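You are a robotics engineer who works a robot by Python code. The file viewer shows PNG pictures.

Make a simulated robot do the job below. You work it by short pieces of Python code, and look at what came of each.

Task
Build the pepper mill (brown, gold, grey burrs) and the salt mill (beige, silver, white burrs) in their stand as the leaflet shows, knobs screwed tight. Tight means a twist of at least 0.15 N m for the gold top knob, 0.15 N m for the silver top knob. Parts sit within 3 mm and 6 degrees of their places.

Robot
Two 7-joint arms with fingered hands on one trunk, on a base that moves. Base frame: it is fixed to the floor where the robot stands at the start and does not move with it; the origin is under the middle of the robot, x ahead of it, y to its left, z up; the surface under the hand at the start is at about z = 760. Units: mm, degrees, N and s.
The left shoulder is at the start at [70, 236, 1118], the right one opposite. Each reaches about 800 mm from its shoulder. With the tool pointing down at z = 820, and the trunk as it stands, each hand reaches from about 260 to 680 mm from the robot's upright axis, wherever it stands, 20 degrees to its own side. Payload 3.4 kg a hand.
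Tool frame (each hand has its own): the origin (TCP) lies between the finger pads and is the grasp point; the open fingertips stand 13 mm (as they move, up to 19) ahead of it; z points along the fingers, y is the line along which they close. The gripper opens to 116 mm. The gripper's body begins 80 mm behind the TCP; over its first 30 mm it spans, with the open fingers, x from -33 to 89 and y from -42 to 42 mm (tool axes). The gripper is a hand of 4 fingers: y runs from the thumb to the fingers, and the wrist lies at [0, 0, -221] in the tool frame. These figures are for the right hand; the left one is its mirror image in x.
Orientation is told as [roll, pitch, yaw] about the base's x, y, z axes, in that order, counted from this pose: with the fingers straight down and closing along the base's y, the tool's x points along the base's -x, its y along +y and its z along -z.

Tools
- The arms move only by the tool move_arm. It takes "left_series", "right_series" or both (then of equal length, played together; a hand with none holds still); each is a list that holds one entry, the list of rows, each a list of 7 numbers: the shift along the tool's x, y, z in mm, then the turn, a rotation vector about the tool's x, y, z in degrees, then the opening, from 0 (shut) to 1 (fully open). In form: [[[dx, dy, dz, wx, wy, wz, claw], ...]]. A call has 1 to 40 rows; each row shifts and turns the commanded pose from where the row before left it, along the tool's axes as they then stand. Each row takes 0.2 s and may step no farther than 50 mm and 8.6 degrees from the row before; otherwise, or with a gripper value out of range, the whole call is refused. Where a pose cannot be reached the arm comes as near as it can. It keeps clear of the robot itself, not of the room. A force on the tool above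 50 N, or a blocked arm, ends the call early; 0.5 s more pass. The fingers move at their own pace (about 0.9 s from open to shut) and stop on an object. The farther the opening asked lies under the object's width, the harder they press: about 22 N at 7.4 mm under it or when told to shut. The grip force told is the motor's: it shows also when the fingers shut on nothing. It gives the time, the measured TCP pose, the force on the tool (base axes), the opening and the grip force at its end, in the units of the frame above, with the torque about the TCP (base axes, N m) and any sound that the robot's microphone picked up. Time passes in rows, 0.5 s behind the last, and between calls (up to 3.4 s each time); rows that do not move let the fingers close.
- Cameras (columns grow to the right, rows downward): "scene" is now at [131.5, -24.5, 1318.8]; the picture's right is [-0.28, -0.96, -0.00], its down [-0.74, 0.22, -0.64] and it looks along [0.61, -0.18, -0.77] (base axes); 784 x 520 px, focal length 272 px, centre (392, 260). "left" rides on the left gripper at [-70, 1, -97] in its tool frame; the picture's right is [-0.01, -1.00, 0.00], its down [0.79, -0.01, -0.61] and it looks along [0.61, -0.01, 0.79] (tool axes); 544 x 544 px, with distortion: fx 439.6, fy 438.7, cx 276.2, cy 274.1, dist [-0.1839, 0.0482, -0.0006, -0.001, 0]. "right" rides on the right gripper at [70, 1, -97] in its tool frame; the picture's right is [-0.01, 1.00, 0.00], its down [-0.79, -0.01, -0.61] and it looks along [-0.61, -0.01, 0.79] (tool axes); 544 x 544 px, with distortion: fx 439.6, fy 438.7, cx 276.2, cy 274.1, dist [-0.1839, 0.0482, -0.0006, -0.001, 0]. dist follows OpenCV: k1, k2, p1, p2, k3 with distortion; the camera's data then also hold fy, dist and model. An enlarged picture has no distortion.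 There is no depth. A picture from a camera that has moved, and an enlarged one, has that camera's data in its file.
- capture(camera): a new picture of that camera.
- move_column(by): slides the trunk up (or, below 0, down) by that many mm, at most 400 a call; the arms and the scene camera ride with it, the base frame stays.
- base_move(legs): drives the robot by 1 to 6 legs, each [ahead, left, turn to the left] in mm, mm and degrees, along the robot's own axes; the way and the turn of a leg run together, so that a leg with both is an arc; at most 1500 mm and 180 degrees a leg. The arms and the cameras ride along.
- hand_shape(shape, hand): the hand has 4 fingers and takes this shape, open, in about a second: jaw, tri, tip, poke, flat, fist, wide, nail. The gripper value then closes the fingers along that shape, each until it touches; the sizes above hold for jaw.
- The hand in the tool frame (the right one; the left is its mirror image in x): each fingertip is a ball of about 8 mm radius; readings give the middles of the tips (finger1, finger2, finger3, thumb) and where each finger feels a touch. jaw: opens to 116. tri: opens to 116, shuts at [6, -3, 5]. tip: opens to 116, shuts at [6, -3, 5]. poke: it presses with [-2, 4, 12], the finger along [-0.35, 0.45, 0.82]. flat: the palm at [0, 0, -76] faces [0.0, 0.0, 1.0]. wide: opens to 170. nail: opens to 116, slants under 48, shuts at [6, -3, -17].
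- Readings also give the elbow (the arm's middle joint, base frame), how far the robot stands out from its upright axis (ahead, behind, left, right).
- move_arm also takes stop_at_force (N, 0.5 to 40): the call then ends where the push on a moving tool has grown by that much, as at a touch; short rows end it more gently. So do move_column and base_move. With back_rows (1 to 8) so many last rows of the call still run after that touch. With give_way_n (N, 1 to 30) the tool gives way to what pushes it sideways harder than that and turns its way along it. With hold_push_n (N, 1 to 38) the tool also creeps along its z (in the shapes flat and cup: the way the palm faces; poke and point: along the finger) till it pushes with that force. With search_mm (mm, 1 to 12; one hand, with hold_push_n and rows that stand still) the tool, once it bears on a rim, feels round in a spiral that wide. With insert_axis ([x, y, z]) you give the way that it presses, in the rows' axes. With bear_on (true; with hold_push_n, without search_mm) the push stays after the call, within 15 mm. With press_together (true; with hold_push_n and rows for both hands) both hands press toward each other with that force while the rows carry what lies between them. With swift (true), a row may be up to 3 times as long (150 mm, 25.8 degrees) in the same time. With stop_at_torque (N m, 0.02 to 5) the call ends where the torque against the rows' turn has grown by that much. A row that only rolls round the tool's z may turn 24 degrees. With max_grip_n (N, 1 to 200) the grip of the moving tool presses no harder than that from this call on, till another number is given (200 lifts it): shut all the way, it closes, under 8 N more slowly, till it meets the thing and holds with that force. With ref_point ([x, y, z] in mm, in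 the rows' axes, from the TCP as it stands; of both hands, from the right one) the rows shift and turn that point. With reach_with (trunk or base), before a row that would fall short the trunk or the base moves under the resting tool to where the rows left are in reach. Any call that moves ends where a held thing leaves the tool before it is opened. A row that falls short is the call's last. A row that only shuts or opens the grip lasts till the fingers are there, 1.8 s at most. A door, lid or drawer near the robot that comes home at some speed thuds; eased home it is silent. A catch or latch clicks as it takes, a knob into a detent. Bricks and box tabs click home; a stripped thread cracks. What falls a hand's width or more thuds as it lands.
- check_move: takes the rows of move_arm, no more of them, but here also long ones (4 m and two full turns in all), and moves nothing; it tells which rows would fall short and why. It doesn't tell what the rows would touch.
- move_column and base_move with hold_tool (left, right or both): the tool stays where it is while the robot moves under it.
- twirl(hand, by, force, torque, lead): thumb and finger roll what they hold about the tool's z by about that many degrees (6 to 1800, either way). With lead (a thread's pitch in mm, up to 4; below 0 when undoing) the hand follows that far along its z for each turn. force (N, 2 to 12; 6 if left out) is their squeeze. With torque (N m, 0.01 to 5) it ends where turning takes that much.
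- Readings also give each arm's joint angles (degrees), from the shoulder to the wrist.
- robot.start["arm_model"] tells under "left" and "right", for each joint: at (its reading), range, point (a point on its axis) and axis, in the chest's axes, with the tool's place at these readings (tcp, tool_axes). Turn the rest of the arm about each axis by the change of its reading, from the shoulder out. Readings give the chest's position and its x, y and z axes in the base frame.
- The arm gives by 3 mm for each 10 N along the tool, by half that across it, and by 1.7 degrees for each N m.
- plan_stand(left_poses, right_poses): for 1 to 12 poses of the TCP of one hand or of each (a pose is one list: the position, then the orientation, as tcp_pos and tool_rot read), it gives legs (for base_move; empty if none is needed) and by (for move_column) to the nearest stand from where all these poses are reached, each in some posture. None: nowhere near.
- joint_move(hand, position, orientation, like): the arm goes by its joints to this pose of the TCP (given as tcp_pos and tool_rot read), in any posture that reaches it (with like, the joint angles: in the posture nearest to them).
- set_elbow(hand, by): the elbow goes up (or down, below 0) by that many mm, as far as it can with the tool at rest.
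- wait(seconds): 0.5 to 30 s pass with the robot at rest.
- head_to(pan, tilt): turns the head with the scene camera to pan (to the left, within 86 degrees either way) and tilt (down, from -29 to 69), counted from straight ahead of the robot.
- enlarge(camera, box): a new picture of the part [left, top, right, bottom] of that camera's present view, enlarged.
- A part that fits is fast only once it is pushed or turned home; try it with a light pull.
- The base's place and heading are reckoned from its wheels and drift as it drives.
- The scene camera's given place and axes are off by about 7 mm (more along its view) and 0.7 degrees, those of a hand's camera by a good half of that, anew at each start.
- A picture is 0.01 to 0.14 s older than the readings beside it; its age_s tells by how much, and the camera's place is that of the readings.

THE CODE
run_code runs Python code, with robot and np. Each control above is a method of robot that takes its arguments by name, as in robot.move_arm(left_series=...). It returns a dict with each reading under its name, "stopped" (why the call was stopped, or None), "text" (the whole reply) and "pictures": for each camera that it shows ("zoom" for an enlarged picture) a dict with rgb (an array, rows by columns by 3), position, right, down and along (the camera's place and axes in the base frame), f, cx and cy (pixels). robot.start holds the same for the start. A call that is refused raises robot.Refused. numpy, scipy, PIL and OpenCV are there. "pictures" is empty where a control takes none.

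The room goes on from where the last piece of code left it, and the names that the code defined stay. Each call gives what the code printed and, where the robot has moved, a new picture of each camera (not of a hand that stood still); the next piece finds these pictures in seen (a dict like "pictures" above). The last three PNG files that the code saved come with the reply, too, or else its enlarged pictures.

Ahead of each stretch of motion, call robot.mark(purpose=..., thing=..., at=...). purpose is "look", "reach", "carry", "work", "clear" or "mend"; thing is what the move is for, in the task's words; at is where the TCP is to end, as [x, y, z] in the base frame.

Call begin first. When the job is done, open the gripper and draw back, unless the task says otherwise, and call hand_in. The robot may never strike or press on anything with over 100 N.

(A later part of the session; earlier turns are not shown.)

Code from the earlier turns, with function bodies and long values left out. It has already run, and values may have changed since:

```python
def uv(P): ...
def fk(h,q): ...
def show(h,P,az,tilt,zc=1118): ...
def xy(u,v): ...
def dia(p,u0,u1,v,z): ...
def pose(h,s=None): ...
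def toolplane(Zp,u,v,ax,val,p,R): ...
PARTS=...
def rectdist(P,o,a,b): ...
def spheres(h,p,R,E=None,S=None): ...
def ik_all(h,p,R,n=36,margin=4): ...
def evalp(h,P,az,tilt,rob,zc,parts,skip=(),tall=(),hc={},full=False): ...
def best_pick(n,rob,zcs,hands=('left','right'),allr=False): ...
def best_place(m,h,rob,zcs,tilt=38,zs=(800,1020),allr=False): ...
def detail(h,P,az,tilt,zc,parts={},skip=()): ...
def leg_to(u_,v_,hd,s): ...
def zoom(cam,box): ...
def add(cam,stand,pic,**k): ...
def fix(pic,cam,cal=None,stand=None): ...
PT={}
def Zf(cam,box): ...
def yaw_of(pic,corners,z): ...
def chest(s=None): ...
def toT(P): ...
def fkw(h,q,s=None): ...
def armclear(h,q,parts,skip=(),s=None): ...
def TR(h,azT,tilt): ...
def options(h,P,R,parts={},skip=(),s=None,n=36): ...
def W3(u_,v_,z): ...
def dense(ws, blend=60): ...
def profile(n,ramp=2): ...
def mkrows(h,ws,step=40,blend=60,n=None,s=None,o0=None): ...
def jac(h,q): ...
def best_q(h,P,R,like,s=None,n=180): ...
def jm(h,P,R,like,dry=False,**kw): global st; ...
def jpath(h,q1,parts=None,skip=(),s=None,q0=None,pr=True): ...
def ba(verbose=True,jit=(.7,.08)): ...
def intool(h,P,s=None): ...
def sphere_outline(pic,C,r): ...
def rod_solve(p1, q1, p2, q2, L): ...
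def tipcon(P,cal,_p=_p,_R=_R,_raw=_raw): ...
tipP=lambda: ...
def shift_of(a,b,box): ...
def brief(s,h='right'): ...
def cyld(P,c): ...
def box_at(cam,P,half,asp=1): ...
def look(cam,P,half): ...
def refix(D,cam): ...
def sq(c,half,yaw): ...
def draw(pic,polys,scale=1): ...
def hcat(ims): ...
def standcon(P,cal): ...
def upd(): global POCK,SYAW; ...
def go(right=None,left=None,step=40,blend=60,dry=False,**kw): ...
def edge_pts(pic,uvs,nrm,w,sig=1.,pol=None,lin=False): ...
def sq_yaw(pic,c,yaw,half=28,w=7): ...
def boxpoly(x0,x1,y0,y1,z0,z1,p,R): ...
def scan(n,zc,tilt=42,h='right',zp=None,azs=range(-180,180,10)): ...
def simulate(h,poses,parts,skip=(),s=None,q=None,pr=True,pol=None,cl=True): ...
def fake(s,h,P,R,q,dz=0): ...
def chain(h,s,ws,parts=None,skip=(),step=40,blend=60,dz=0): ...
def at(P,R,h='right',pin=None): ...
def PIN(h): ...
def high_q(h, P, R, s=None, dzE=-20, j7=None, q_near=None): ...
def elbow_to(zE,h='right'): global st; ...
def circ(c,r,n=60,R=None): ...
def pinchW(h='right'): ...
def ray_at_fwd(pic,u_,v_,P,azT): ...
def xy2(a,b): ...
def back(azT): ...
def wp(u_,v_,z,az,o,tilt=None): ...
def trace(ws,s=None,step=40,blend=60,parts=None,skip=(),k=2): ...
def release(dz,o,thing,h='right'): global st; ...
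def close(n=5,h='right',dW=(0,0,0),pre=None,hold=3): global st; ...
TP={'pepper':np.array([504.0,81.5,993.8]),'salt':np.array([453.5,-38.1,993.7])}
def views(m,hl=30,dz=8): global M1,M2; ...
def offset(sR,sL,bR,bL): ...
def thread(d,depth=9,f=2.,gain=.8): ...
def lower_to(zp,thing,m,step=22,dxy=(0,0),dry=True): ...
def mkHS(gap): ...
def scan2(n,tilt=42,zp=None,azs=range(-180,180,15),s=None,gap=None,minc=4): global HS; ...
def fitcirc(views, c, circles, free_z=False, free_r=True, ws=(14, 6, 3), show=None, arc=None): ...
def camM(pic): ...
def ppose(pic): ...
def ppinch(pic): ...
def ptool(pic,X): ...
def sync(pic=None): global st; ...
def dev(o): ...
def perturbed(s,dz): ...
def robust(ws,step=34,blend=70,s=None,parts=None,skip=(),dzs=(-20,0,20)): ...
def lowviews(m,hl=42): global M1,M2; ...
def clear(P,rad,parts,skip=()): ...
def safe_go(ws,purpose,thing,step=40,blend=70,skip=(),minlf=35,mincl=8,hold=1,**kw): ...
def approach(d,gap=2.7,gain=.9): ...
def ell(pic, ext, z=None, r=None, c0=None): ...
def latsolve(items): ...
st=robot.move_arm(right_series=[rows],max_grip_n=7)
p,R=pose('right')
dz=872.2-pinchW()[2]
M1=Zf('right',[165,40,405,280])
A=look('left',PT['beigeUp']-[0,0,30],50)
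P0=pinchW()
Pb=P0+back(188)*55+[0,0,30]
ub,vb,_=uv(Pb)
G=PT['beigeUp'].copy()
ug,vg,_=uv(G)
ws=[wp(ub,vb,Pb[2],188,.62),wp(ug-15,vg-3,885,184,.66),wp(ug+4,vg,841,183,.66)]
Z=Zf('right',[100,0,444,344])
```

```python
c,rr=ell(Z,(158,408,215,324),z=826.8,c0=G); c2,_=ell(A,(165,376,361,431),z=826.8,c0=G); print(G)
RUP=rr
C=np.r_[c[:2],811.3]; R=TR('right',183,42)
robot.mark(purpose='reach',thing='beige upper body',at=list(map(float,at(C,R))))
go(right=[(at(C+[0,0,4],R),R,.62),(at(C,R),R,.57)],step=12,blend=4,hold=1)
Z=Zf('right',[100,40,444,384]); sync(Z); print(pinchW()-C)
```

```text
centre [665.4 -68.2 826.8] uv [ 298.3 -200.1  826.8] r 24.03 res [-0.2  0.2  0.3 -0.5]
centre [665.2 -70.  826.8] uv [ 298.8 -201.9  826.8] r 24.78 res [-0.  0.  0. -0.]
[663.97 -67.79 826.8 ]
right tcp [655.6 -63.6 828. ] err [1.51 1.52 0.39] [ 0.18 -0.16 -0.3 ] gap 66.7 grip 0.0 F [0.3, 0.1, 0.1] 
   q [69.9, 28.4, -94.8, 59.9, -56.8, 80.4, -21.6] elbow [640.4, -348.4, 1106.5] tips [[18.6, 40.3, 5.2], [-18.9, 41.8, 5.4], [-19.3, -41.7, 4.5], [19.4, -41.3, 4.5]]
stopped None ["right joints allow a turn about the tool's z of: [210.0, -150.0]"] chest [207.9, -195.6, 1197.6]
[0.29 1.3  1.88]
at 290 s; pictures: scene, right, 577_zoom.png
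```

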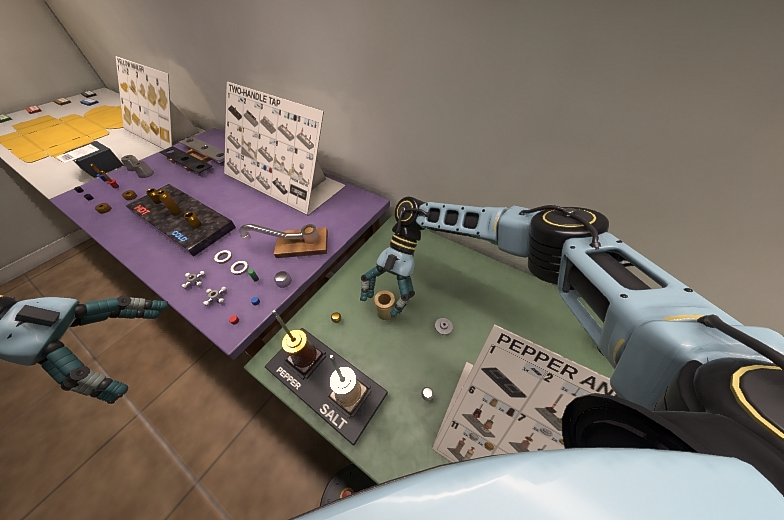

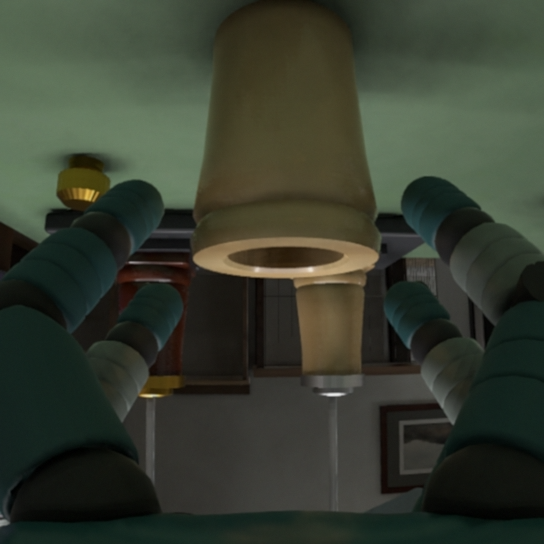

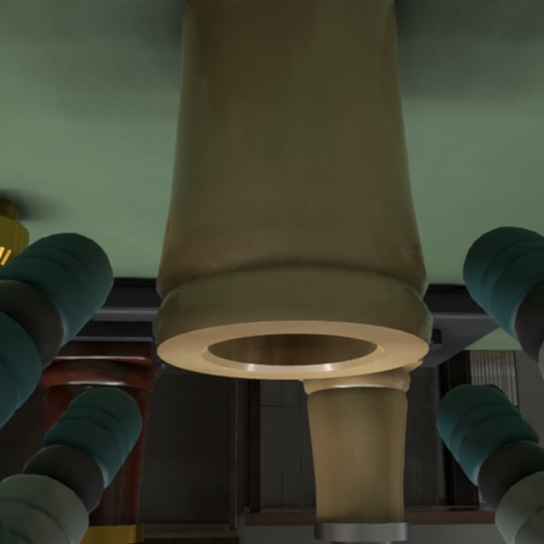

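```python
for r_ in (24.0,24.3,24.6): c,_=ell(Z,(156,430,320,380),r=r_,c0=G)
c,_=ell(Z,(156,430,320,380),r=24.3,c0=G)
off=c[:2]-pinchW()[:2]; print(off, c[2]-pinchW()[2])
if np.linalg.norm(off)<3.5:
    close(7,dW=(off[0]*.8,off[1]*.8,-2),hold=7)
    Z=Zf('right',[100,40,444,384])
```

```text
centre [666.3 -67.8 828.4] uv [ 299.  -199.4  828.4] r 24.0 res [-0.1  0.1  0.3 -0.5]
centre [665.  -67.4 828.1] uv [ 297.7 -199.5  828.1] r 24.3 res [-0.1  0.1  0.3 -0.5]
centre [663.6 -67.  827.8] uv [ 296.3 -199.6  827.8] r 24.6 res [-0.1  0.1  0.3 -0.5]
centre [665.  -67.4 828.1] uv [ 297.7 -199.5  828.1] r 24.3 res [-0.1  0.1  0.3 -0.5]
[-0.7  -0.44] 14.952971061679591
292.3 [654.8, -63.4, 825.8] [-0.3, -41.9, 162.6] gap 31.2 grip 0.1 touch [[18.3, 24.5, 5.4], None, None, [18.8, -22.9, 4.7]] F [0.3, -0.2, 0.1] [0.09, -0.03, -0.01] T [0.01, 0.0, 0.03] stopped None []
[[19.8, 32.5, 4.6], [-19.4, 13.6, 4.7], [-19.2, -11.1, 5.3], [19.3, -29.9, 4.7]]
at 292 s; pictures: scene, right, 580_zoom.png
```

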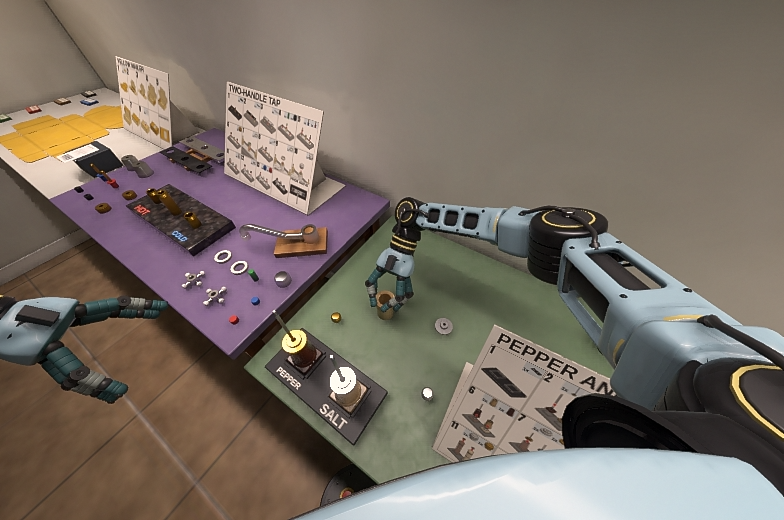

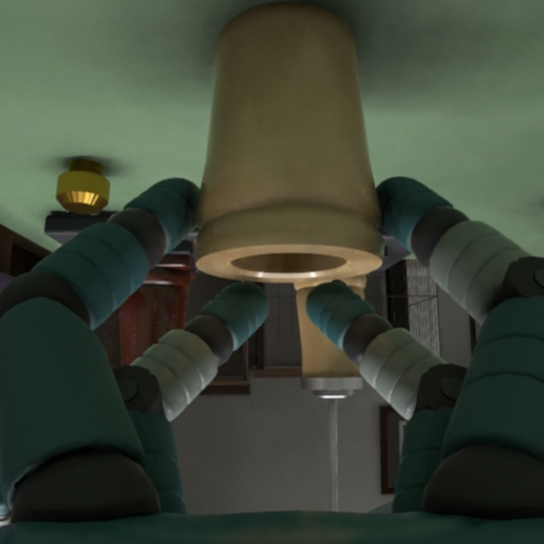

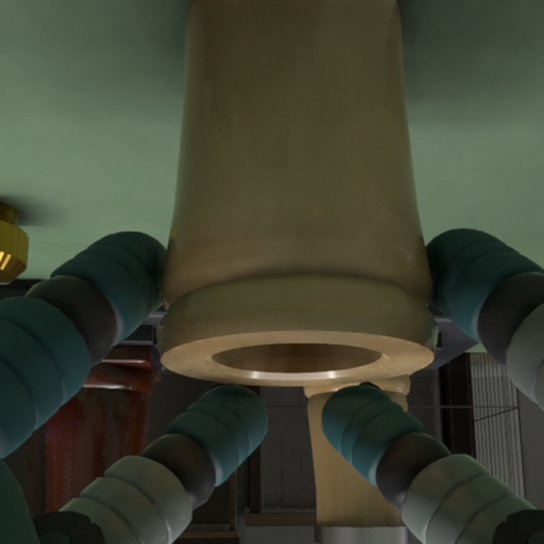

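```python
close(7,hold=4)
Z=Zf('right',[100,40,444,384])
```

```text
293.8 [654.8, -63.4, 825.8] [-0.3, -41.9, 162.6] gap 26.0 grip 7.1 touch [[17.2, 25.0, 5.2], None, None, [20.3, -22.3, 4.5]] F [-0.5, -0.1, -0.3] [-0.12, 0.14, -0.1] T [0.01, 0.02, -0.02] stopped None []
[[18.7, 29.9, 5.1], [-18.8, 7.3, 5.0], [-19.2, -3.6, 5.0], [19.4, -28.1, 4.7]]
at 294 s; pictures: scene, right, 583_zoom.png
```

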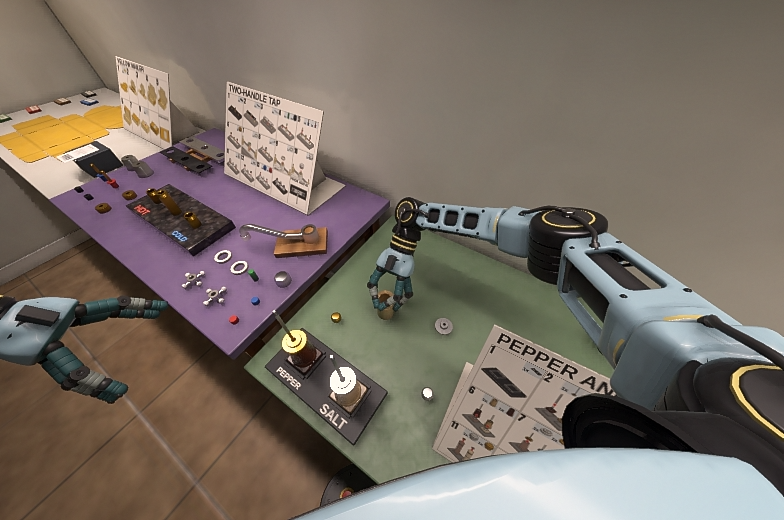

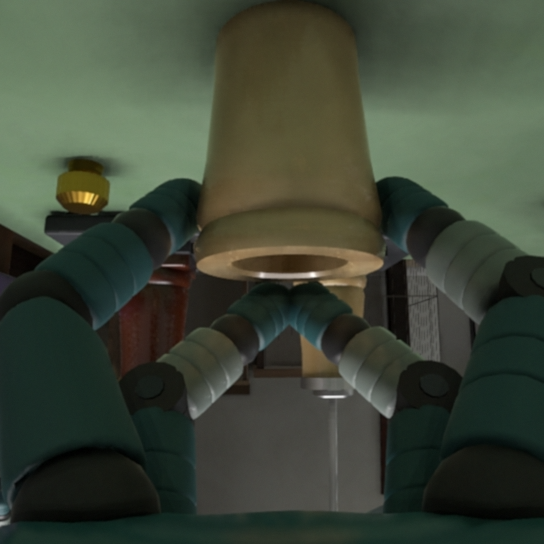

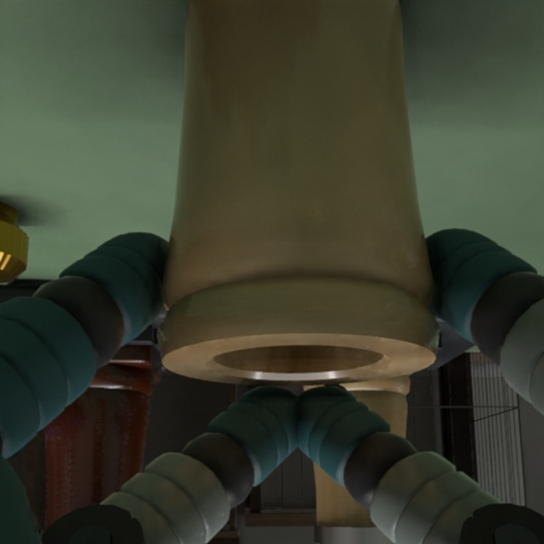

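```python
PARTS.pop('beigeUp',None)
sync(Z); P0=pinchW(); u0,v0,_=uv(P0); ut,vt,_=uv(TP['salt']); HUP=P0[2]-760; print(HUP)
p,R=pose('right')
ws=[(p+[0,0,16],R,0),wp(u0-15,v0-3,940,184,0,42),wp(190,-235,1062,187,0,42),wp(ut,vt,1058,188,0,42)]
safe_go(ws,'carry','beige upper body',step=34,blend=70); brief(st)
M1=Zf('right',[100,0,444,344]); sync(M1); M2=look('left',TP['salt']+[0,0,35],80); print(pinchW(),TP['salt'])
```

```text
50.951052653865645
right 14 rows; min clear 65 leaflet row 0 leaflet 65 maxerr 0.1 end q [ 94.  34. -86. 113. -48.  73.  26.] elbow [ 391. -483. 1215.] min mg 29
right tcp [ 441.4  -40.5 1073. ] err [-1.29 -3.3  -1.31] [ 0.12 -0.13 -0.03] gap 26.0 grip 6.7 F [0.0, 0.1, -0.5] 
   q [95.5, 34.8, -87.7, 114.4, -46.8, 72.2, 25.9] elbow [654.4, -370.0, 1219.0] tips [[18.7, 29.6, 5.0], [-18.8, 7.3, 5.0], [-19.2, -3.6, 5.0], [19.4, -28.1, 4.7]]
stopped None ["right joints allow a turn about the tool's z of: [200.0, -210.0]"] chest [207.0, -194.5, 1194.7]
297.1 [441.4, -40.5, 1073.0] [-0.2, -41.9, 167.8] gap 26.0 grip 6.7 touch [[17.8, 24.8, 5.6], None, None, [19.1, -22.3, 4.6]] F [0.0, 0.1, -0.5] None T [0.0, -0.01, 0.01] stopped None []
[ 452.55  -42.3  1056.76] [454.2 -39.3 993.3]
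at 297 s; pictures: scene, right, 587_zoom.png, 589_zoom.png
```

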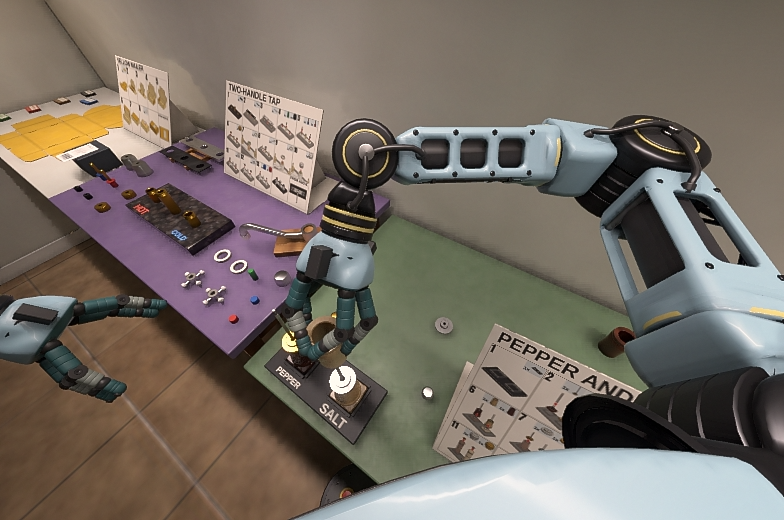

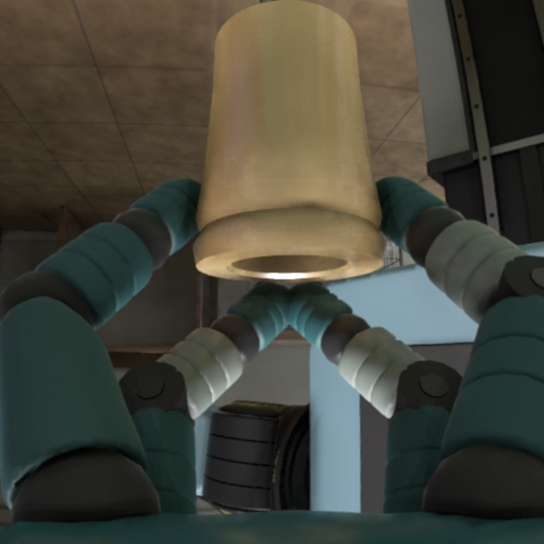

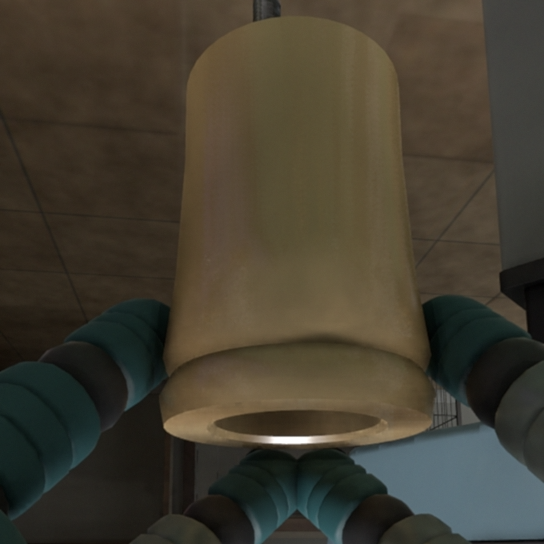

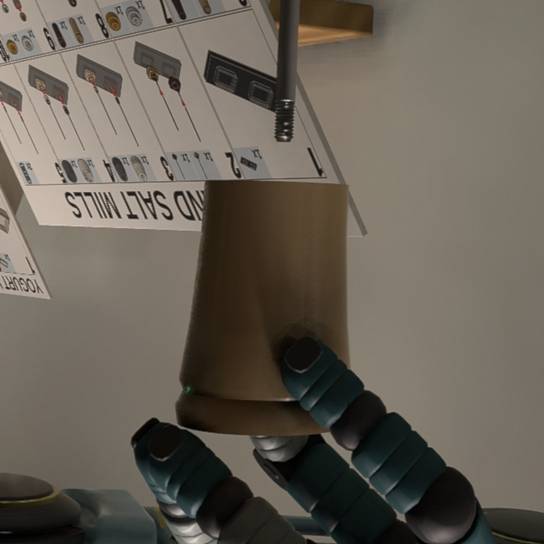

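```python
Pm=TP['salt']
d2=latsolve([(M1,(267,10),Pm,(293,75),Pm),(M2,(284,140),Pm,(276.5,182),Pm)]); print(d2)
lower_to(937,'beige upper body','salt',dxy=tuple(d2))
M1=Zf('right',[100,0,444,344]); sync(M1); M2=look('left',np.r_[TP['salt'][:2],895],50); print(pinchW())
```

```text
n [-0.23 -0.97] e -5.27
n [0.98 0.19] e 1.63
[0.64 5.27]
right 8 rows; min clear 51 saltbody row 7 leaflet 100 maxerr 0.2 end q [ 84.  33. -98. 111. -58.  64.  18.] elbow [ 388. -478. 1167.] min mg 30
right tcp [442.3 -33.5 954.3] err [0.62 1.45 0.99] [ 0.13  0.06 -0.09] gap 26.0 grip 6.7 F [0.0, 0.0, -0.9] 
   q [84.8, 32.7, -98.4, 111.5, -58.3, 62.9, 17.8] elbow [654.2, -361.1, 1171.3] tips [[18.7, 29.6, 5.0], [-18.8, 7.3, 5.0], [-19.2, -3.6, 5.0], [19.4, -28.1, 4.7]]
stopped None ["right joints allow a turn about the tool's z of: [210.0, -200.0]"] chest [208.0, -194.5, 1196.2]
299.2 [442.3, -33.5, 954.3] [-0.2, -42.1, 167.8] gap 26.0 grip 6.7 touch [[17.5, 25.3, 4.4], None, None, [18.7, -22.5, 3.3]] F [0.0, 0.0, -0.9] None T [0.0, 0.01, -0.03] stopped None []
[453.03 -35.59 937.28]
at 299 s; pictures: scene, right, 592_zoom.png, 594_zoom.png
```

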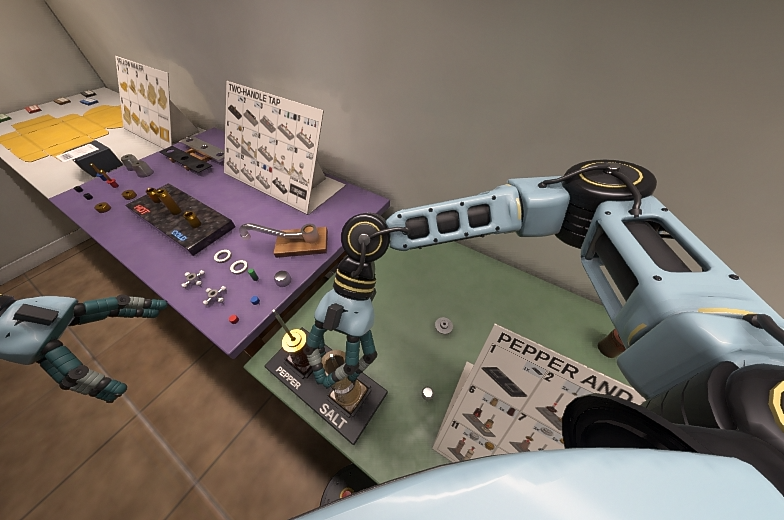

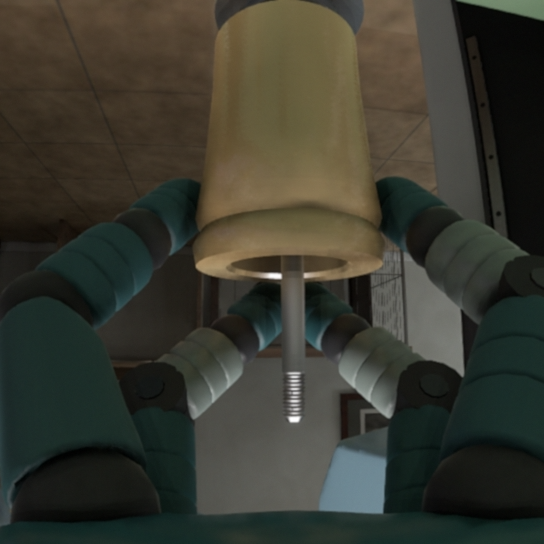

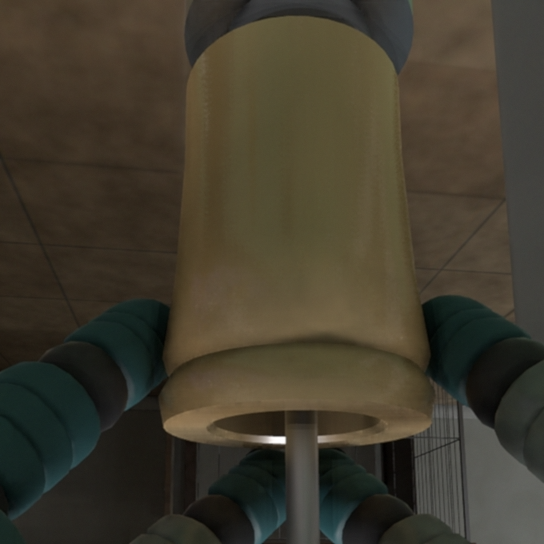

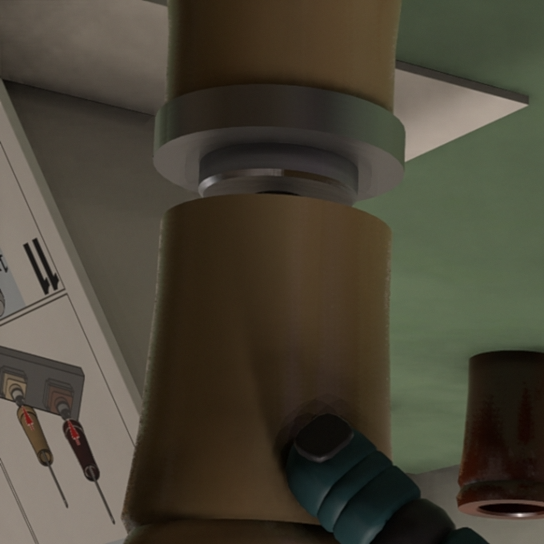

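```python
Pm=np.array([453.5,-38.5,880])
d=latsolve([(M1,(299,30),Pm,(293,80),Pm),(M2,(279,165),Pm,(276.5,228),Pm)]); print(d)
p,R=pose('right'); dd=np.r_[d,0]; dz=(874.3+HUP)-pinchW()[2]-0.3
robot.mark(purpose='carry',thing='beige upper body',at=list(map(float,p+dd+[0,0,dz])))
go(right=[(p+dd+[0,0,-2],R,0),(p+dd+[0,0,dz],R,0)],step=4,blend=0.5,stop_at_force=2.2); brief(st)
M1=Zf('right',[100,0,444,344]); sync(M1); M2=look('left',np.r_[TP['salt'][:2],895],50); print(pinchW())
```

```text
n [-0.18 -0.98] e 1.35
n [0.98 0.19] e -0.07
[ 0.2  -1.41]
right tcp [444.  -35.2 941.8] err [ 2.26 -0.3   0.52] [ 0.13 -0.1   0.07] gap 26.0 grip 7.4 F [0.0, 0.0, -0.8] 
   q [83.6, 32.7, -99.2, 111.1, -59.4, 62.2, 16.9] elbow [656.0, -361.2, 1163.3] tips [[18.7, 29.6, 5.0], [-18.8, 7.3, 5.0], [-19.2, -3.6, 5.0], [19.4, -28.1, 4.7]]
stopped None ["right joints allow a turn about the tool's z of: [210.0, -190.0]"] chest [208.0, -194.4, 1196.2]
300.6 [444.0, -35.2, 941.8] [-0.2, -42.0, 167.9] gap 26.0 grip 7.4 touch [[18.1, 25.5, 4.6], None, None, [19.4, -22.5, 4.1]] F [0.0, 0.0, -0.8] None T [0.0, 0.0, -0.01] stopped None []
[453.47 -37.68 924.75]
at 301 s; pictures: scene, right, 597_zoom.png, 599_zoom.png
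```

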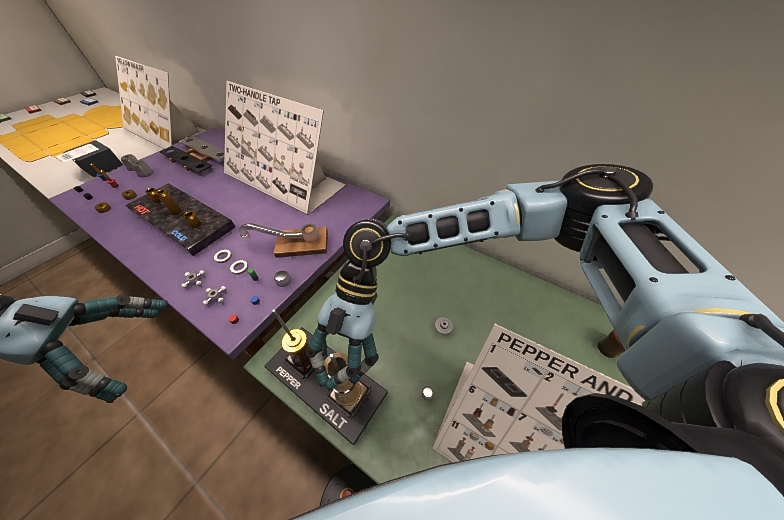

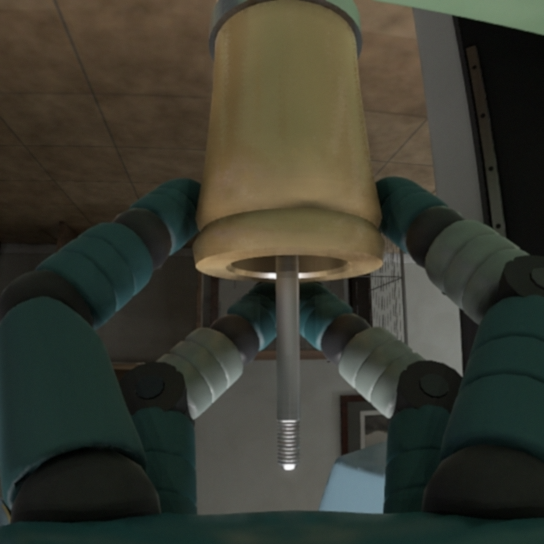

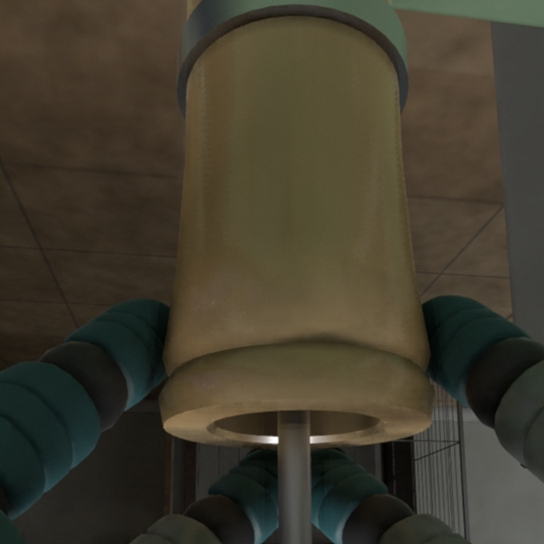

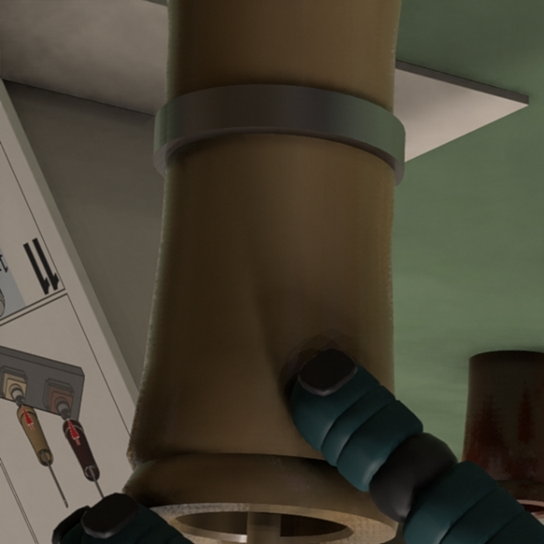

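```python
release(0,.64,'beige upper body')
PARTS['saltbody']=(89.5,-246,25,182)
M2=look('left',np.r_[TP['salt'][:2],895],50)
P0=pinchW(); Pb=P0+back(188)*60+[0,0,15]; ub,vb,_=uv(Pb)
G=PT['brownUp'].copy(); ug,vg,_=uv(G)
for tl,azE in ((36,235),(38,240),(42,245),(34,228)):
    ws=[wp(ub,vb,Pb[2],188,.66),wp(310,-270,925,186,.66,36),wp(400,-450,905,200,.66,32),wp(455,-640,895,azE-8,.66,tl-2),wp(ug+3,vg+3,841,azE,.66,tl)]
    print(tl,azE); r=chain('right',st,ws,skip=('saltshaft',))
```

```text
302.0 [443.7, -35.1, 941.3] [-0.2, -42.0, 167.9] gap 74.7 grip 0.0 touch None F [0.5, 0.1, -0.1] [-0.02, 0.16, 0.2] T [0.01, 0.0, -0.03] stopped None []
36 235
right 21 rows; min clear 9 saltbody row 0 leaflet 98 maxerr 0.2 end q [  80.   94. -110.   86.  -95.   95. -103.] elbow [ 348. -754. 1186.] min mg 11
38 240
right 21 rows; min clear 9 saltbody row 0 leaflet 98 maxerr 0.1 end q [  79.   93. -110.   87.  -98.   96. -105.] elbow [ 351. -750. 1185.] min mg 9
42 245
right 21 rows; min clear 9 saltbody row 0 leaflet 98 maxerr 0.1 end q [  79.   90. -111.   87. -101.   98. -106.] elbow [ 357. -741. 1182.] min mg 6
34 228
right 21 rows; min clear 9 saltbody row 0 leaflet 98 maxerr 0.2 end q [  80.   94. -110.   84.  -92.   94.  -99.] elbow [ 345. -757. 1187.] min mg 12
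at 302 s; pictures: scene, right, 603_zoom.png
```

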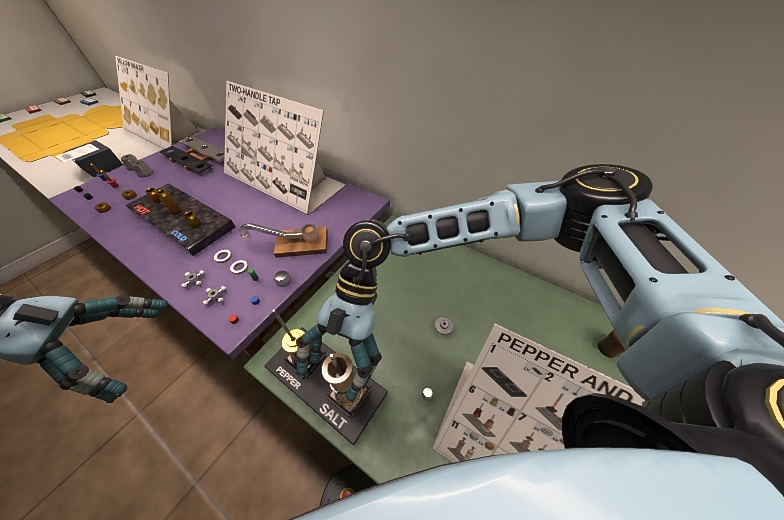

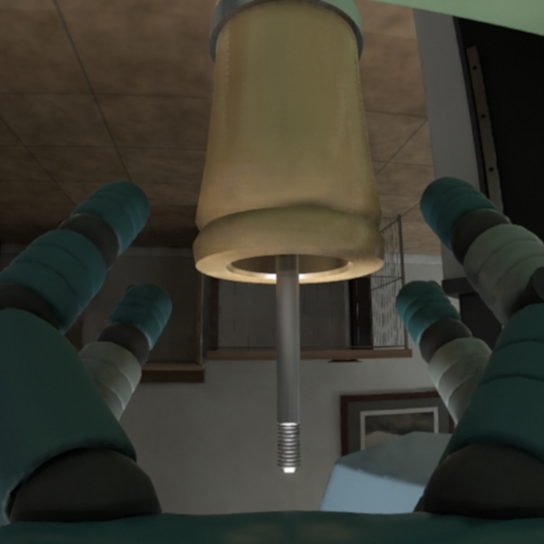

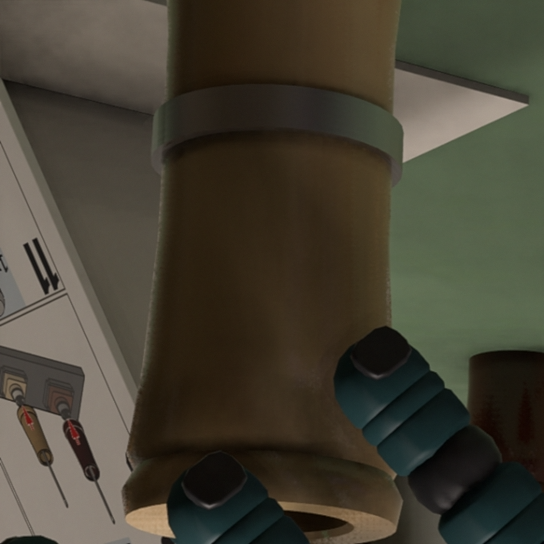

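```python
A=look('left',PT['silvtop']-[0,0,8],26); B=look('scene',PT['silvtop']-[0,0,8],18)
for n,zp,gp in (('brownUp',55,72),('goldtop',9,62),('brownhead',22,76),('beigehead',22,76)):
    scan2(n,30,zp,range(180,345,15),gap=gp,minc=-20); print()
```

```text
brownUp 180 hand 18 wall  | [-29 103 -30  71 -42  73 -83] Ez1227 leaf132 mg37 | [-16  99 -36  71 131 -76 100] Ez1217 leaf127 mg33
brownUp 195 hand 21 wall  | [-30 104 -26  74 -51  73 -89] Ez1229 leaf133 mg36 | [-30 104 -26  74 129 -73  91] Ez1229 leaf133 mg35
brownUp 210 hand 31 wall  | [-27 104 -26  79 -61  73 -95] Ez1232 leaf134 mg39 | [-27 104 -26  79 119 -73  85] Ez1232 leaf134 mg39
brownUp 225 hand 46 wall  | [ -31  109  -26   84  -65   67 -102] Ez1248 leaf139 mg35 | [-31 109 -26  84 115 -67  78] Ez1248 leaf139 mg35
brownUp 240 hand 47 goldtop  | [ -25  109  -29   91  -76   66 -106] Ez1253 leaf141 mg38 | [-25 109 -29  91 104 -66  74] Ez1253 leaf141 mg38
brownUp 255 hand 52 goldtop  | [ -18  109  -35   97  -87   64 -111] Ez1258 leaf144 mg38 | [-18 109 -35  97  93 -64  69] Ez1258 leaf144 mg38
brownUp 270 hand 55 goldtop  | [ -10  109  -42  104  -98   61 -115] Ez1263 leaf146 mg38 | [-10 109 -42 104  82 -61  65] Ez1263 leaf146 mg38
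brownUp 285 hand 58 goldtop  | [  -2  110  -51  109 -109   58 -121] Ez1269 leaf133 mg35 | [ -2 110 -51 109  71 -58  59] Ez1269 leaf132 mg35
brownUp 300 hand 61 brownhead2  | [  -8  115  -51  114 -119   48 -122] Ez1289 leaf122 mg30 | [ -8 115 -51 114  61 -48  58] Ez1289 leaf122 mg30
brownUp 315 hand 61 beigehead2  | [ -14  120  -52  118 -133   39 -120] Ez1306 leaf107 mg26 | [-14 120 -52 118  47 -39  60] Ez1306 leaf107 mg26
brownUp 330 hand 63 beigehead2  | [  33  115  -88  120 -143   44 -145] Ez1271 leaf83 mg21 | [-10 121 -60 120  30 -34  60] Ez1311 leaf92 mg24

goldtop 240 hand -13 wall  | [  71   79 -123   50  -78   71 -130] Ez1157 leaf93 mg24 | [  71   79 -123   50  102  -71   50] Ez1157 leaf93 mg24
goldtop 255 hand 10 wall  | [  39   85  -82   62  -96   70 -133] Ez1159 leaf93 mg39 | [ 39  85 -82  62  84 -70  47] Ez1159 leaf93 mg45
goldtop 285 hand 4 brownUp  | [ -31  100  -29   79 -100   48 -141] Ez1213 leaf125 mg31 | [-31 100 -29  79  80 -48  39] Ez1213 leaf125 mg35
goldtop 300 hand -12 brownUp  | [ -27  105  -39   85 -108   36 -142] Ez1232 leaf134 mg30 | [-27 105 -39  85  72 -36  38] Ez1232 leaf134 mg39
goldtop 315 hand -12 brownUp  | [ -30  109  -44   89 -121   25 -139] Ez1246 leaf139 mg33 | [-30 109 -44  89  59 -25  41] Ez1246 leaf139 mg36
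goldtop 330 hand -12 brownUp  | [  -7  106  -63   91 -137   21 -144] Ez1244 leaf123 mg27 | [-23 109 -53  91  38 -18  48] Ez1251 leaf130 mg38

brownhead 180 hand 7 brownhead2  | [ -25  112  -62   91  -22   48 -102] Ez1263 leaf125 mg35 | [ 24 108 -93  91 132 -57  94] Ez1249 leaf107 mg32
brownhead 195 hand 7 brownhead2  | [ -24  113  -60   95  -35   45 -103] Ez1269 leaf125 mg34 | [  6 109 -78  95 128 -53  87] Ez1259 leaf115 mg36
brownhead 210 hand 5 brownUp  | [ -23  114  -58   99  -49   43 -102] Ez1274 leaf120 mg33 | [-23 114 -58  99 131 -43  78] Ez1274 leaf120 mg33
brownhead 225 hand 5 brownUp  | [ -32  119  -52  105  -57   36 -104] Ez1282 leaf116 mg28 | [-32 119 -52 105 123 -36  76] Ez1282 leaf116 mg28
brownhead 240 hand 7 brownhead2  | [-31 120 -52 110 -76  34 -99] Ez1286 leaf102 mg27 | [-31 120 -52 110 104 -34  81] Ez1286 leaf102 mg27
brownhead 255 hand 7 brownhead2  | [-39 124 -49 115 -93  27 -91] Ez1290 leaf85 mg23 | [-39 124 -49 115  87 -27  89] Ez1290 leaf85 mg23
brownhead 270 hand 7 brownhead2  | [ -47  129  -47  120 -121   23  -73] Ez1288 leaf67 mg18 | [-47 129 -47 120  59 -23 107] Ez1288 leaf67 mg18
brownhead 285 hand 7 brownhead2  | [ -47  128  -48  124 -147   28  -61] Ez1286 leaf46 mg17 | [-47 128 -48 124  33 -28 119] Ez1286 leaf46 mg19
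brownhead 300 hand 7 brownhead2  | [-56 132 -47 127   8 -34 134] Ez1273 leaf28 mg10

beigehead 180 hand 7 beigehead2  | [  61   91 -126   48  -42   77 -103] Ez1172 leaf100 mg21 | [  61   91 -126   48  138  -77   77] Ez1172 leaf100 mg21
beigehead 195 hand 7 beigehead2  | [ -17   94  -51   56  -47   71 -110] Ez1190 leaf112 mg44 | [-17  94 -51  56 133 -71  70] Ez1190 leaf112 mg31
beigehead 210 hand 7 beigehead2  | [ -22   99  -49   64  -51   64 -117] Ez1208 leaf123 mg44 | [-22  99 -49  64 129 -64  63] Ez1208 leaf123 mg35
beigehead 225 hand 7 beigehead2  | [ -25  103  -49   72  -56   56 -122] Ez1227 leaf132 mg41 | [-25 103 -49  72 124 -56  58] Ez1227 leaf132 mg40
beigehead 240 hand 7 beigehead2  | [ -28  108  -50   81  -62   47 -126] Ez1244 leaf139 mg38 | [-28 108 -50  81 118 -47  54] Ez1244 leaf139 mg38
beigehead 255 hand 5 brownUp  | [ -20  109  -57   88  -77   41 -126] Ez1255 leaf138 mg38 | [-20 109 -57  88 103 -41  54] Ez1255 leaf138 mg38
beigehead 270 hand 5 brownUp  | [ -26  114  -57   95  -89   31 -125] Ez1268 leaf129 mg33 | [-26 114 -57  95  91 -31  55] Ez1268 leaf129 mg33
beigehead 285 hand 7 beigehead2  | [ -32  117  -57  100 -110   21 -114] Ez1276 leaf117 mg30 | [-32 117 -57 100  70 -21  66] Ez1276 leaf117 mg30
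beigehead 300 hand 7 beigehead2  | [ -16  115  -70  104 -136   23 -108] Ez1280 leaf97 mg28 | [-40 120 -57 104  28 -16  99] Ez1277 leaf102 mg26
beigehead 315 hand 7 beigehead2  | [  33  115 -105  106 -146   29 -132] Ez1268 leaf64 mg18 | [-38 120 -61 106  -6 -21 117] Ez1277 leaf84 mg27
beigehead 330 hand 7 beigehead2  | [-48 121 -60 106 146  30 -44] Ez1265 leaf72 mg18 | [-48 121 -60 106 -34 -30 136] Ez1265 leaf72 mg18
at 302 s; pictures: 606_zoom.png, 608_zoom.png
```

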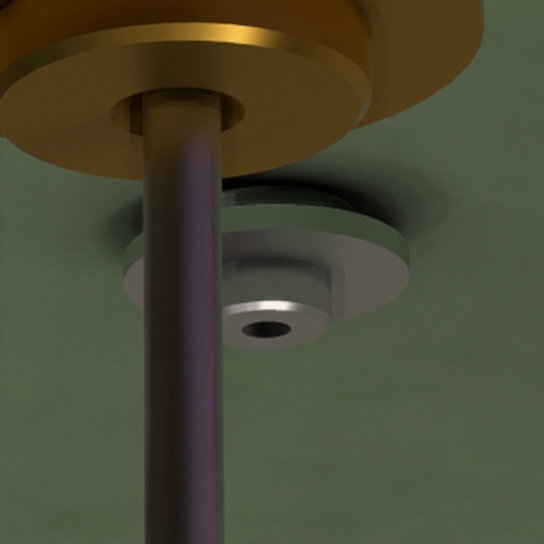

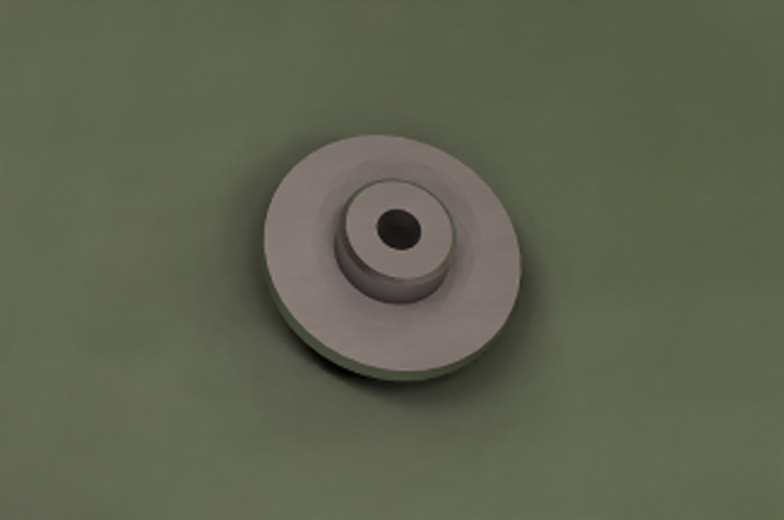

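```python
ut,vt,_=uv(TP['pepper'])
for tl,azE in ((30,220),(32,228)):
    ws=[wp(ub,vb,Pb[2],188,.66),wp(310,-270,925,186,.66,33),wp(400,-450,905,198,.66,29),wp(455,-640,895,azE-6,.66,tl-1),wp(ug+3,vg+3,841,azE,.66,tl)]
    print(tl,azE); r=chain('right',st,ws,skip=('saltshaft',)); trace(ws,skip=('saltshaft',),k=3)
    ws2=[wp(ug,vg,815,azE,.6,tl)]
    r2=chain('right',r,ws2,skip=('brownUp',))
    ws3=[wp(ug,vg,840,azE,0,tl),wp(ug-30,vg+40,915,azE-5,0,tl),wp(410,-450,935,198,0,tl),wp(310,-270,1010,182,0,tl),wp(190,-150,1066,172,0,tl),wp(ut,vt,1062,170,0,tl)]
    r3=chain('right',r2,ws3,skip=('brownUp',),step=34,blend=70)
    r4=chain('right',r3,[wp(ut,vt,930,170,0,tl)],skip=('brownUp','pepshaft'))
```

```text
30 220
right 21 rows; min clear 11 saltbody row 0 leaflet 98 maxerr 0.2 end q [  82.   97. -110.   84.  -88.   91.  -95.] elbow [ 336. -767. 1189.] min mg 15
    [ 83.  34. -99. 110. -58.  64.  15.] [ 390. -481. 1165.] 11 saltbody 98
    [ 85.  42. -97. 103. -56.  75.   4.] [ 403. -521. 1176.] 54 saltbody 106
    [ 87.  53. -99.  98. -60.  82.  -8.] [ 409. -570. 1183.] 100 leaflet 100
    [  88.   69. -101.  104.  -65.   88.  -23.] [ 401. -648. 1187.] 111 leaflet 111
    [  88.   85. -103.  106.  -73.   95.  -42.] [ 372. -719. 1189.] 112 leaflet 112
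    [  87.   99. -104.  105.  -82.  100.  -66.] [ 333. -771. 1192.] 78 brownUp 112
    [  83.  100. -108.   90.  -88.   95.  -89.] [ 329. -775. 1191.] 22 brownUp 112
right 1 rows; min clear 40 wall row 0 leaflet 108 maxerr 0.0 end q [  80.   95. -114.   82.  -86.   86.  -95.] elbow [ 343. -760. 1186.] min mg 29
right 28 rows; min clear 40 wall row 0 leaflet 77 maxerr 0.2 end q [102.  13. -91.  88. -56.  71.  41.] elbow [ 337. -402. 1252.] min mg 9
right 6 rows; min clear 38 saltbody row 5 leaflet 113 maxerr 0.1 end q [  90.   13. -101.   88.  -65.   59.   36.] elbow [ 338. -395. 1192.] min mg 36
32 228
right 21 rows; min clear 11 saltbody row 0 leaflet 98 maxerr 0.2 end q [  81.   96. -110.   86.  -92.   93.  -99.] elbow [ 340. -763. 1188.] min mg 13
    [ 83.  34. -99. 110. -58.  64.  15.] [ 390. -481. 1165.] 11 saltbody 98
    [ 85.  42. -97. 103. -56.  75.   4.] [ 403. -521. 1176.] 54 saltbody 106
    [ 87.  53. -99.  98. -60.  82.  -8.] [ 409. -570. 1183.] 99 leaflet 99
    [  88.   69. -101.  104.  -65.   88.  -23.] [ 401. -649. 1187.] 111 leaflet 111
    [  88.   85. -103.  106.  -73.   95.  -44.] [ 373. -717. 1189.] 112 leaflet 112
    [  87.   97. -104.  104.  -83.  102.  -70.] [ 339. -765. 1191.] 79 brownUp 112
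    [  83.   98. -108.   92.  -92.   96.  -94.] [ 334. -770. 1190.] 22 brownUp 111
right 1 rows; min clear 44 wall row 0 leaflet 108 maxerr 0.0 end q [  79.   94. -114.   83.  -90.   87.  -99.] elbow [ 346. -756. 1185.] min mg 28
right 28 rows; min clear 44 wall row 0 leaflet 77 maxerr 0.1 end q [101.  14. -92.  88. -55.  70.  39.] elbow [ 340. -405. 1250.] min mg 7
right 6 rows; min clear 38 saltbody row 5 leaflet 113 maxerr 0.1 end q [  90.   14. -101.   88.  -63.   58.   34.] elbow [ 341. -398. 1190.] min mg 37
at 302 s; pictures: none, as the robot has not moved
```

```python
tl,azE=30,222
ws=[wp(ub,vb,Pb[2],188,.66),wp(310,-270,915,186,.66,33),wp(400,-450,885,196,.66,28),wp(455,-640,880,azE-8,.66,tl-2),wp(ug+3,vg+3,841,azE,.66,tl)]
r=chain('right',st,ws,skip=('saltshaft',))
r2=chain('right',r,[wp(ug,vg,815,azE,.6,tl)],skip=('brownUp',))
for wsb in ([wp(ug,vg,832,azE,0,tl),wp(ug-20,vg+70,850,azE-10,0,tl),wp(430,-450,875,185,0,tl),wp(320,-260,990,172,0,tl),wp(190,-150,1066,170,0,tl),wp(ut,vt,1062,170,0,tl)],
            [wp(ug,vg,832,azE,0,tl),wp(ug-30,vg+70,850,azE-18,0,tl),wp(420,-450,875,172,0,tl),wp(320,-260,990,170,0,tl),wp(190,-150,1066,170,0,tl),wp(ut,vt,1062,170,0,tl)]):
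    r3=chain('right',r2,wsb,skip=('brownUp',),step=34,blend=70); trace(wsb,s=r2,skip=('brownUp',),step=34,blend=70,k=3)
```

```text
right 21 rows; min clear 11 saltbody row 0 leaflet 98 maxerr 0.1 end q [  81.   97. -110.   85.  -89.   91.  -96.] elbow [ 336. -768. 1189.] min mg 18
right 1 rows; min clear 42 wall row 0 leaflet 109 maxerr 0.0 end q [  79.   95. -113.   83.  -88.   86.  -96.] elbow [ 342. -760. 1186.] min mg 29
right 27 rows; min clear 42 wall row 0 leaflet 91 maxerr 0.2 end q [103.  13. -93.  88. -54.  70.  40.] elbow [ 336. -402. 1258.] min mg 22
    [  80.   96. -112.   84.  -88.   88.  -96.] [ 339. -764. 1187.] 42 wall 110
    [  83.   94. -109.   91.  -83.   93.  -77.] [ 347. -755. 1187.] 52 wall 110
    [  85.   87. -107.   94.  -73.   92.  -54.] [ 367. -727. 1185.] 67 wall 110
    [  87.   79. -105.   98.  -67.   87.  -32.] [ 385. -693. 1185.] 91 wall 110
    [  90.   71. -102.  102.  -63.   85.  -13.] [ 399. -656. 1192.] 113 leaflet 113
    [ 94.  60. -99. 102. -59.  82.   3.] [ 409. -603. 1205.] 94 leaflet 94
    [ 98.  47. -96. 100. -56.  79.  18.] [ 406. -541. 1223.] 128 leaflet 128
    [102.  31. -93.  94. -54.  77.  28.] [ 384. -474. 1245.] 105 pepshaft 136
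    [103.  17. -93.  89. -54.  72.  38.] [ 348. -416. 1256.] 74 pepshaft 142
right 28 rows; min clear 42 wall row 0 leaflet 86 maxerr 0.2 end q [103.  13. -93.  88. -54.  70.  40.] elbow [ 335. -402. 1259.] min mg 23
    [  80.   96. -112.   84.  -88.   88.  -96.] [ 339. -764. 1187.] 42 wall 110
    [  83.   96. -110.   90.  -82.   92.  -77.] [ 339. -764. 1188.] 52 wall 110
    [  85.   92. -108.   96.  -73.   90.  -52.] [ 353. -747. 1187.] 68 wall 110
    [  86.   86. -107.  100.  -66.   83.  -29.] [ 371. -721. 1186.] 91 wall 111
    [  90.   77. -104.  105.  -63.   80.  -10.] [ 389. -684. 1190.] 112 leaflet 112
    [  94.   65. -100.  105.  -60.   80.    4.] [ 406. -628. 1201.] 86 leaflet 86
    [ 97.  51. -97. 101. -57.  79.  15.] [ 408. -562. 1218.] 126 leaflet 126
    [101.  36. -94.  96. -54.  77.  26.] [ 393. -495. 1239.] 110 saltshaft 134
    [103.  21. -93.  91. -54.  73.  35.] [ 359. -432. 1255.] 84 pepshaft 141
    [103.  13. -93.  88. -54.  70.  40.] [ 335. -402. 1259.] 71 pepshaft 144
at 302 s; pictures: none, as the robot has not moved
```

```python
safe_go(ws,'reach','brown upper body',skip=('saltshaft',),mincl=6); brief(st)
Z=Zf('right',[100,0,444,344]); sync(Z); print(pinchW(), uv(pinchW()))
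```

```text
right 21 rows; min clear 11 saltbody row 0 leaflet 98 maxerr 0.1 end q [  81.   97. -110.   85.  -89.   91.  -96.] elbow [ 336. -768. 1189.] min mg 18
right tcp [ 667.9 -612.   853.6] err [ 0.92  0.72 -0.92] [-0.01 -0.22 -0.15] gap 77.1 grip 0.1 F [-0.3, -0.4, -0.6] 
   q [77.6, 97.9, -106.1, 85.8, -88.8, 91.4, -95.4] elbow [503.6, -617.6, 1185.6] tips [[19.5, 47.0, 4.6], [-18.5, 46.1, 4.8], [-18.3, -46.3, 5.5], [18.8, -46.9, 5.1]]
stopped None ["right joints allow a turn about the tool's z of: [260.0, -70.0]"] chest [207.5, -196.5, 1192.5]
307.4 [667.9, -612.0, 853.6] [0.1, -29.8, -158.5] gap 77.1 grip 0.1 touch None F [-0.3, -0.4, -0.6] None T [0.05, 0.01, 0.01] stopped None []
[ 681.35 -606.13  840.64] [ 499.94 -699.1   840.64]
at 307 s; pictures: scene, right, 611_zoom.png
```

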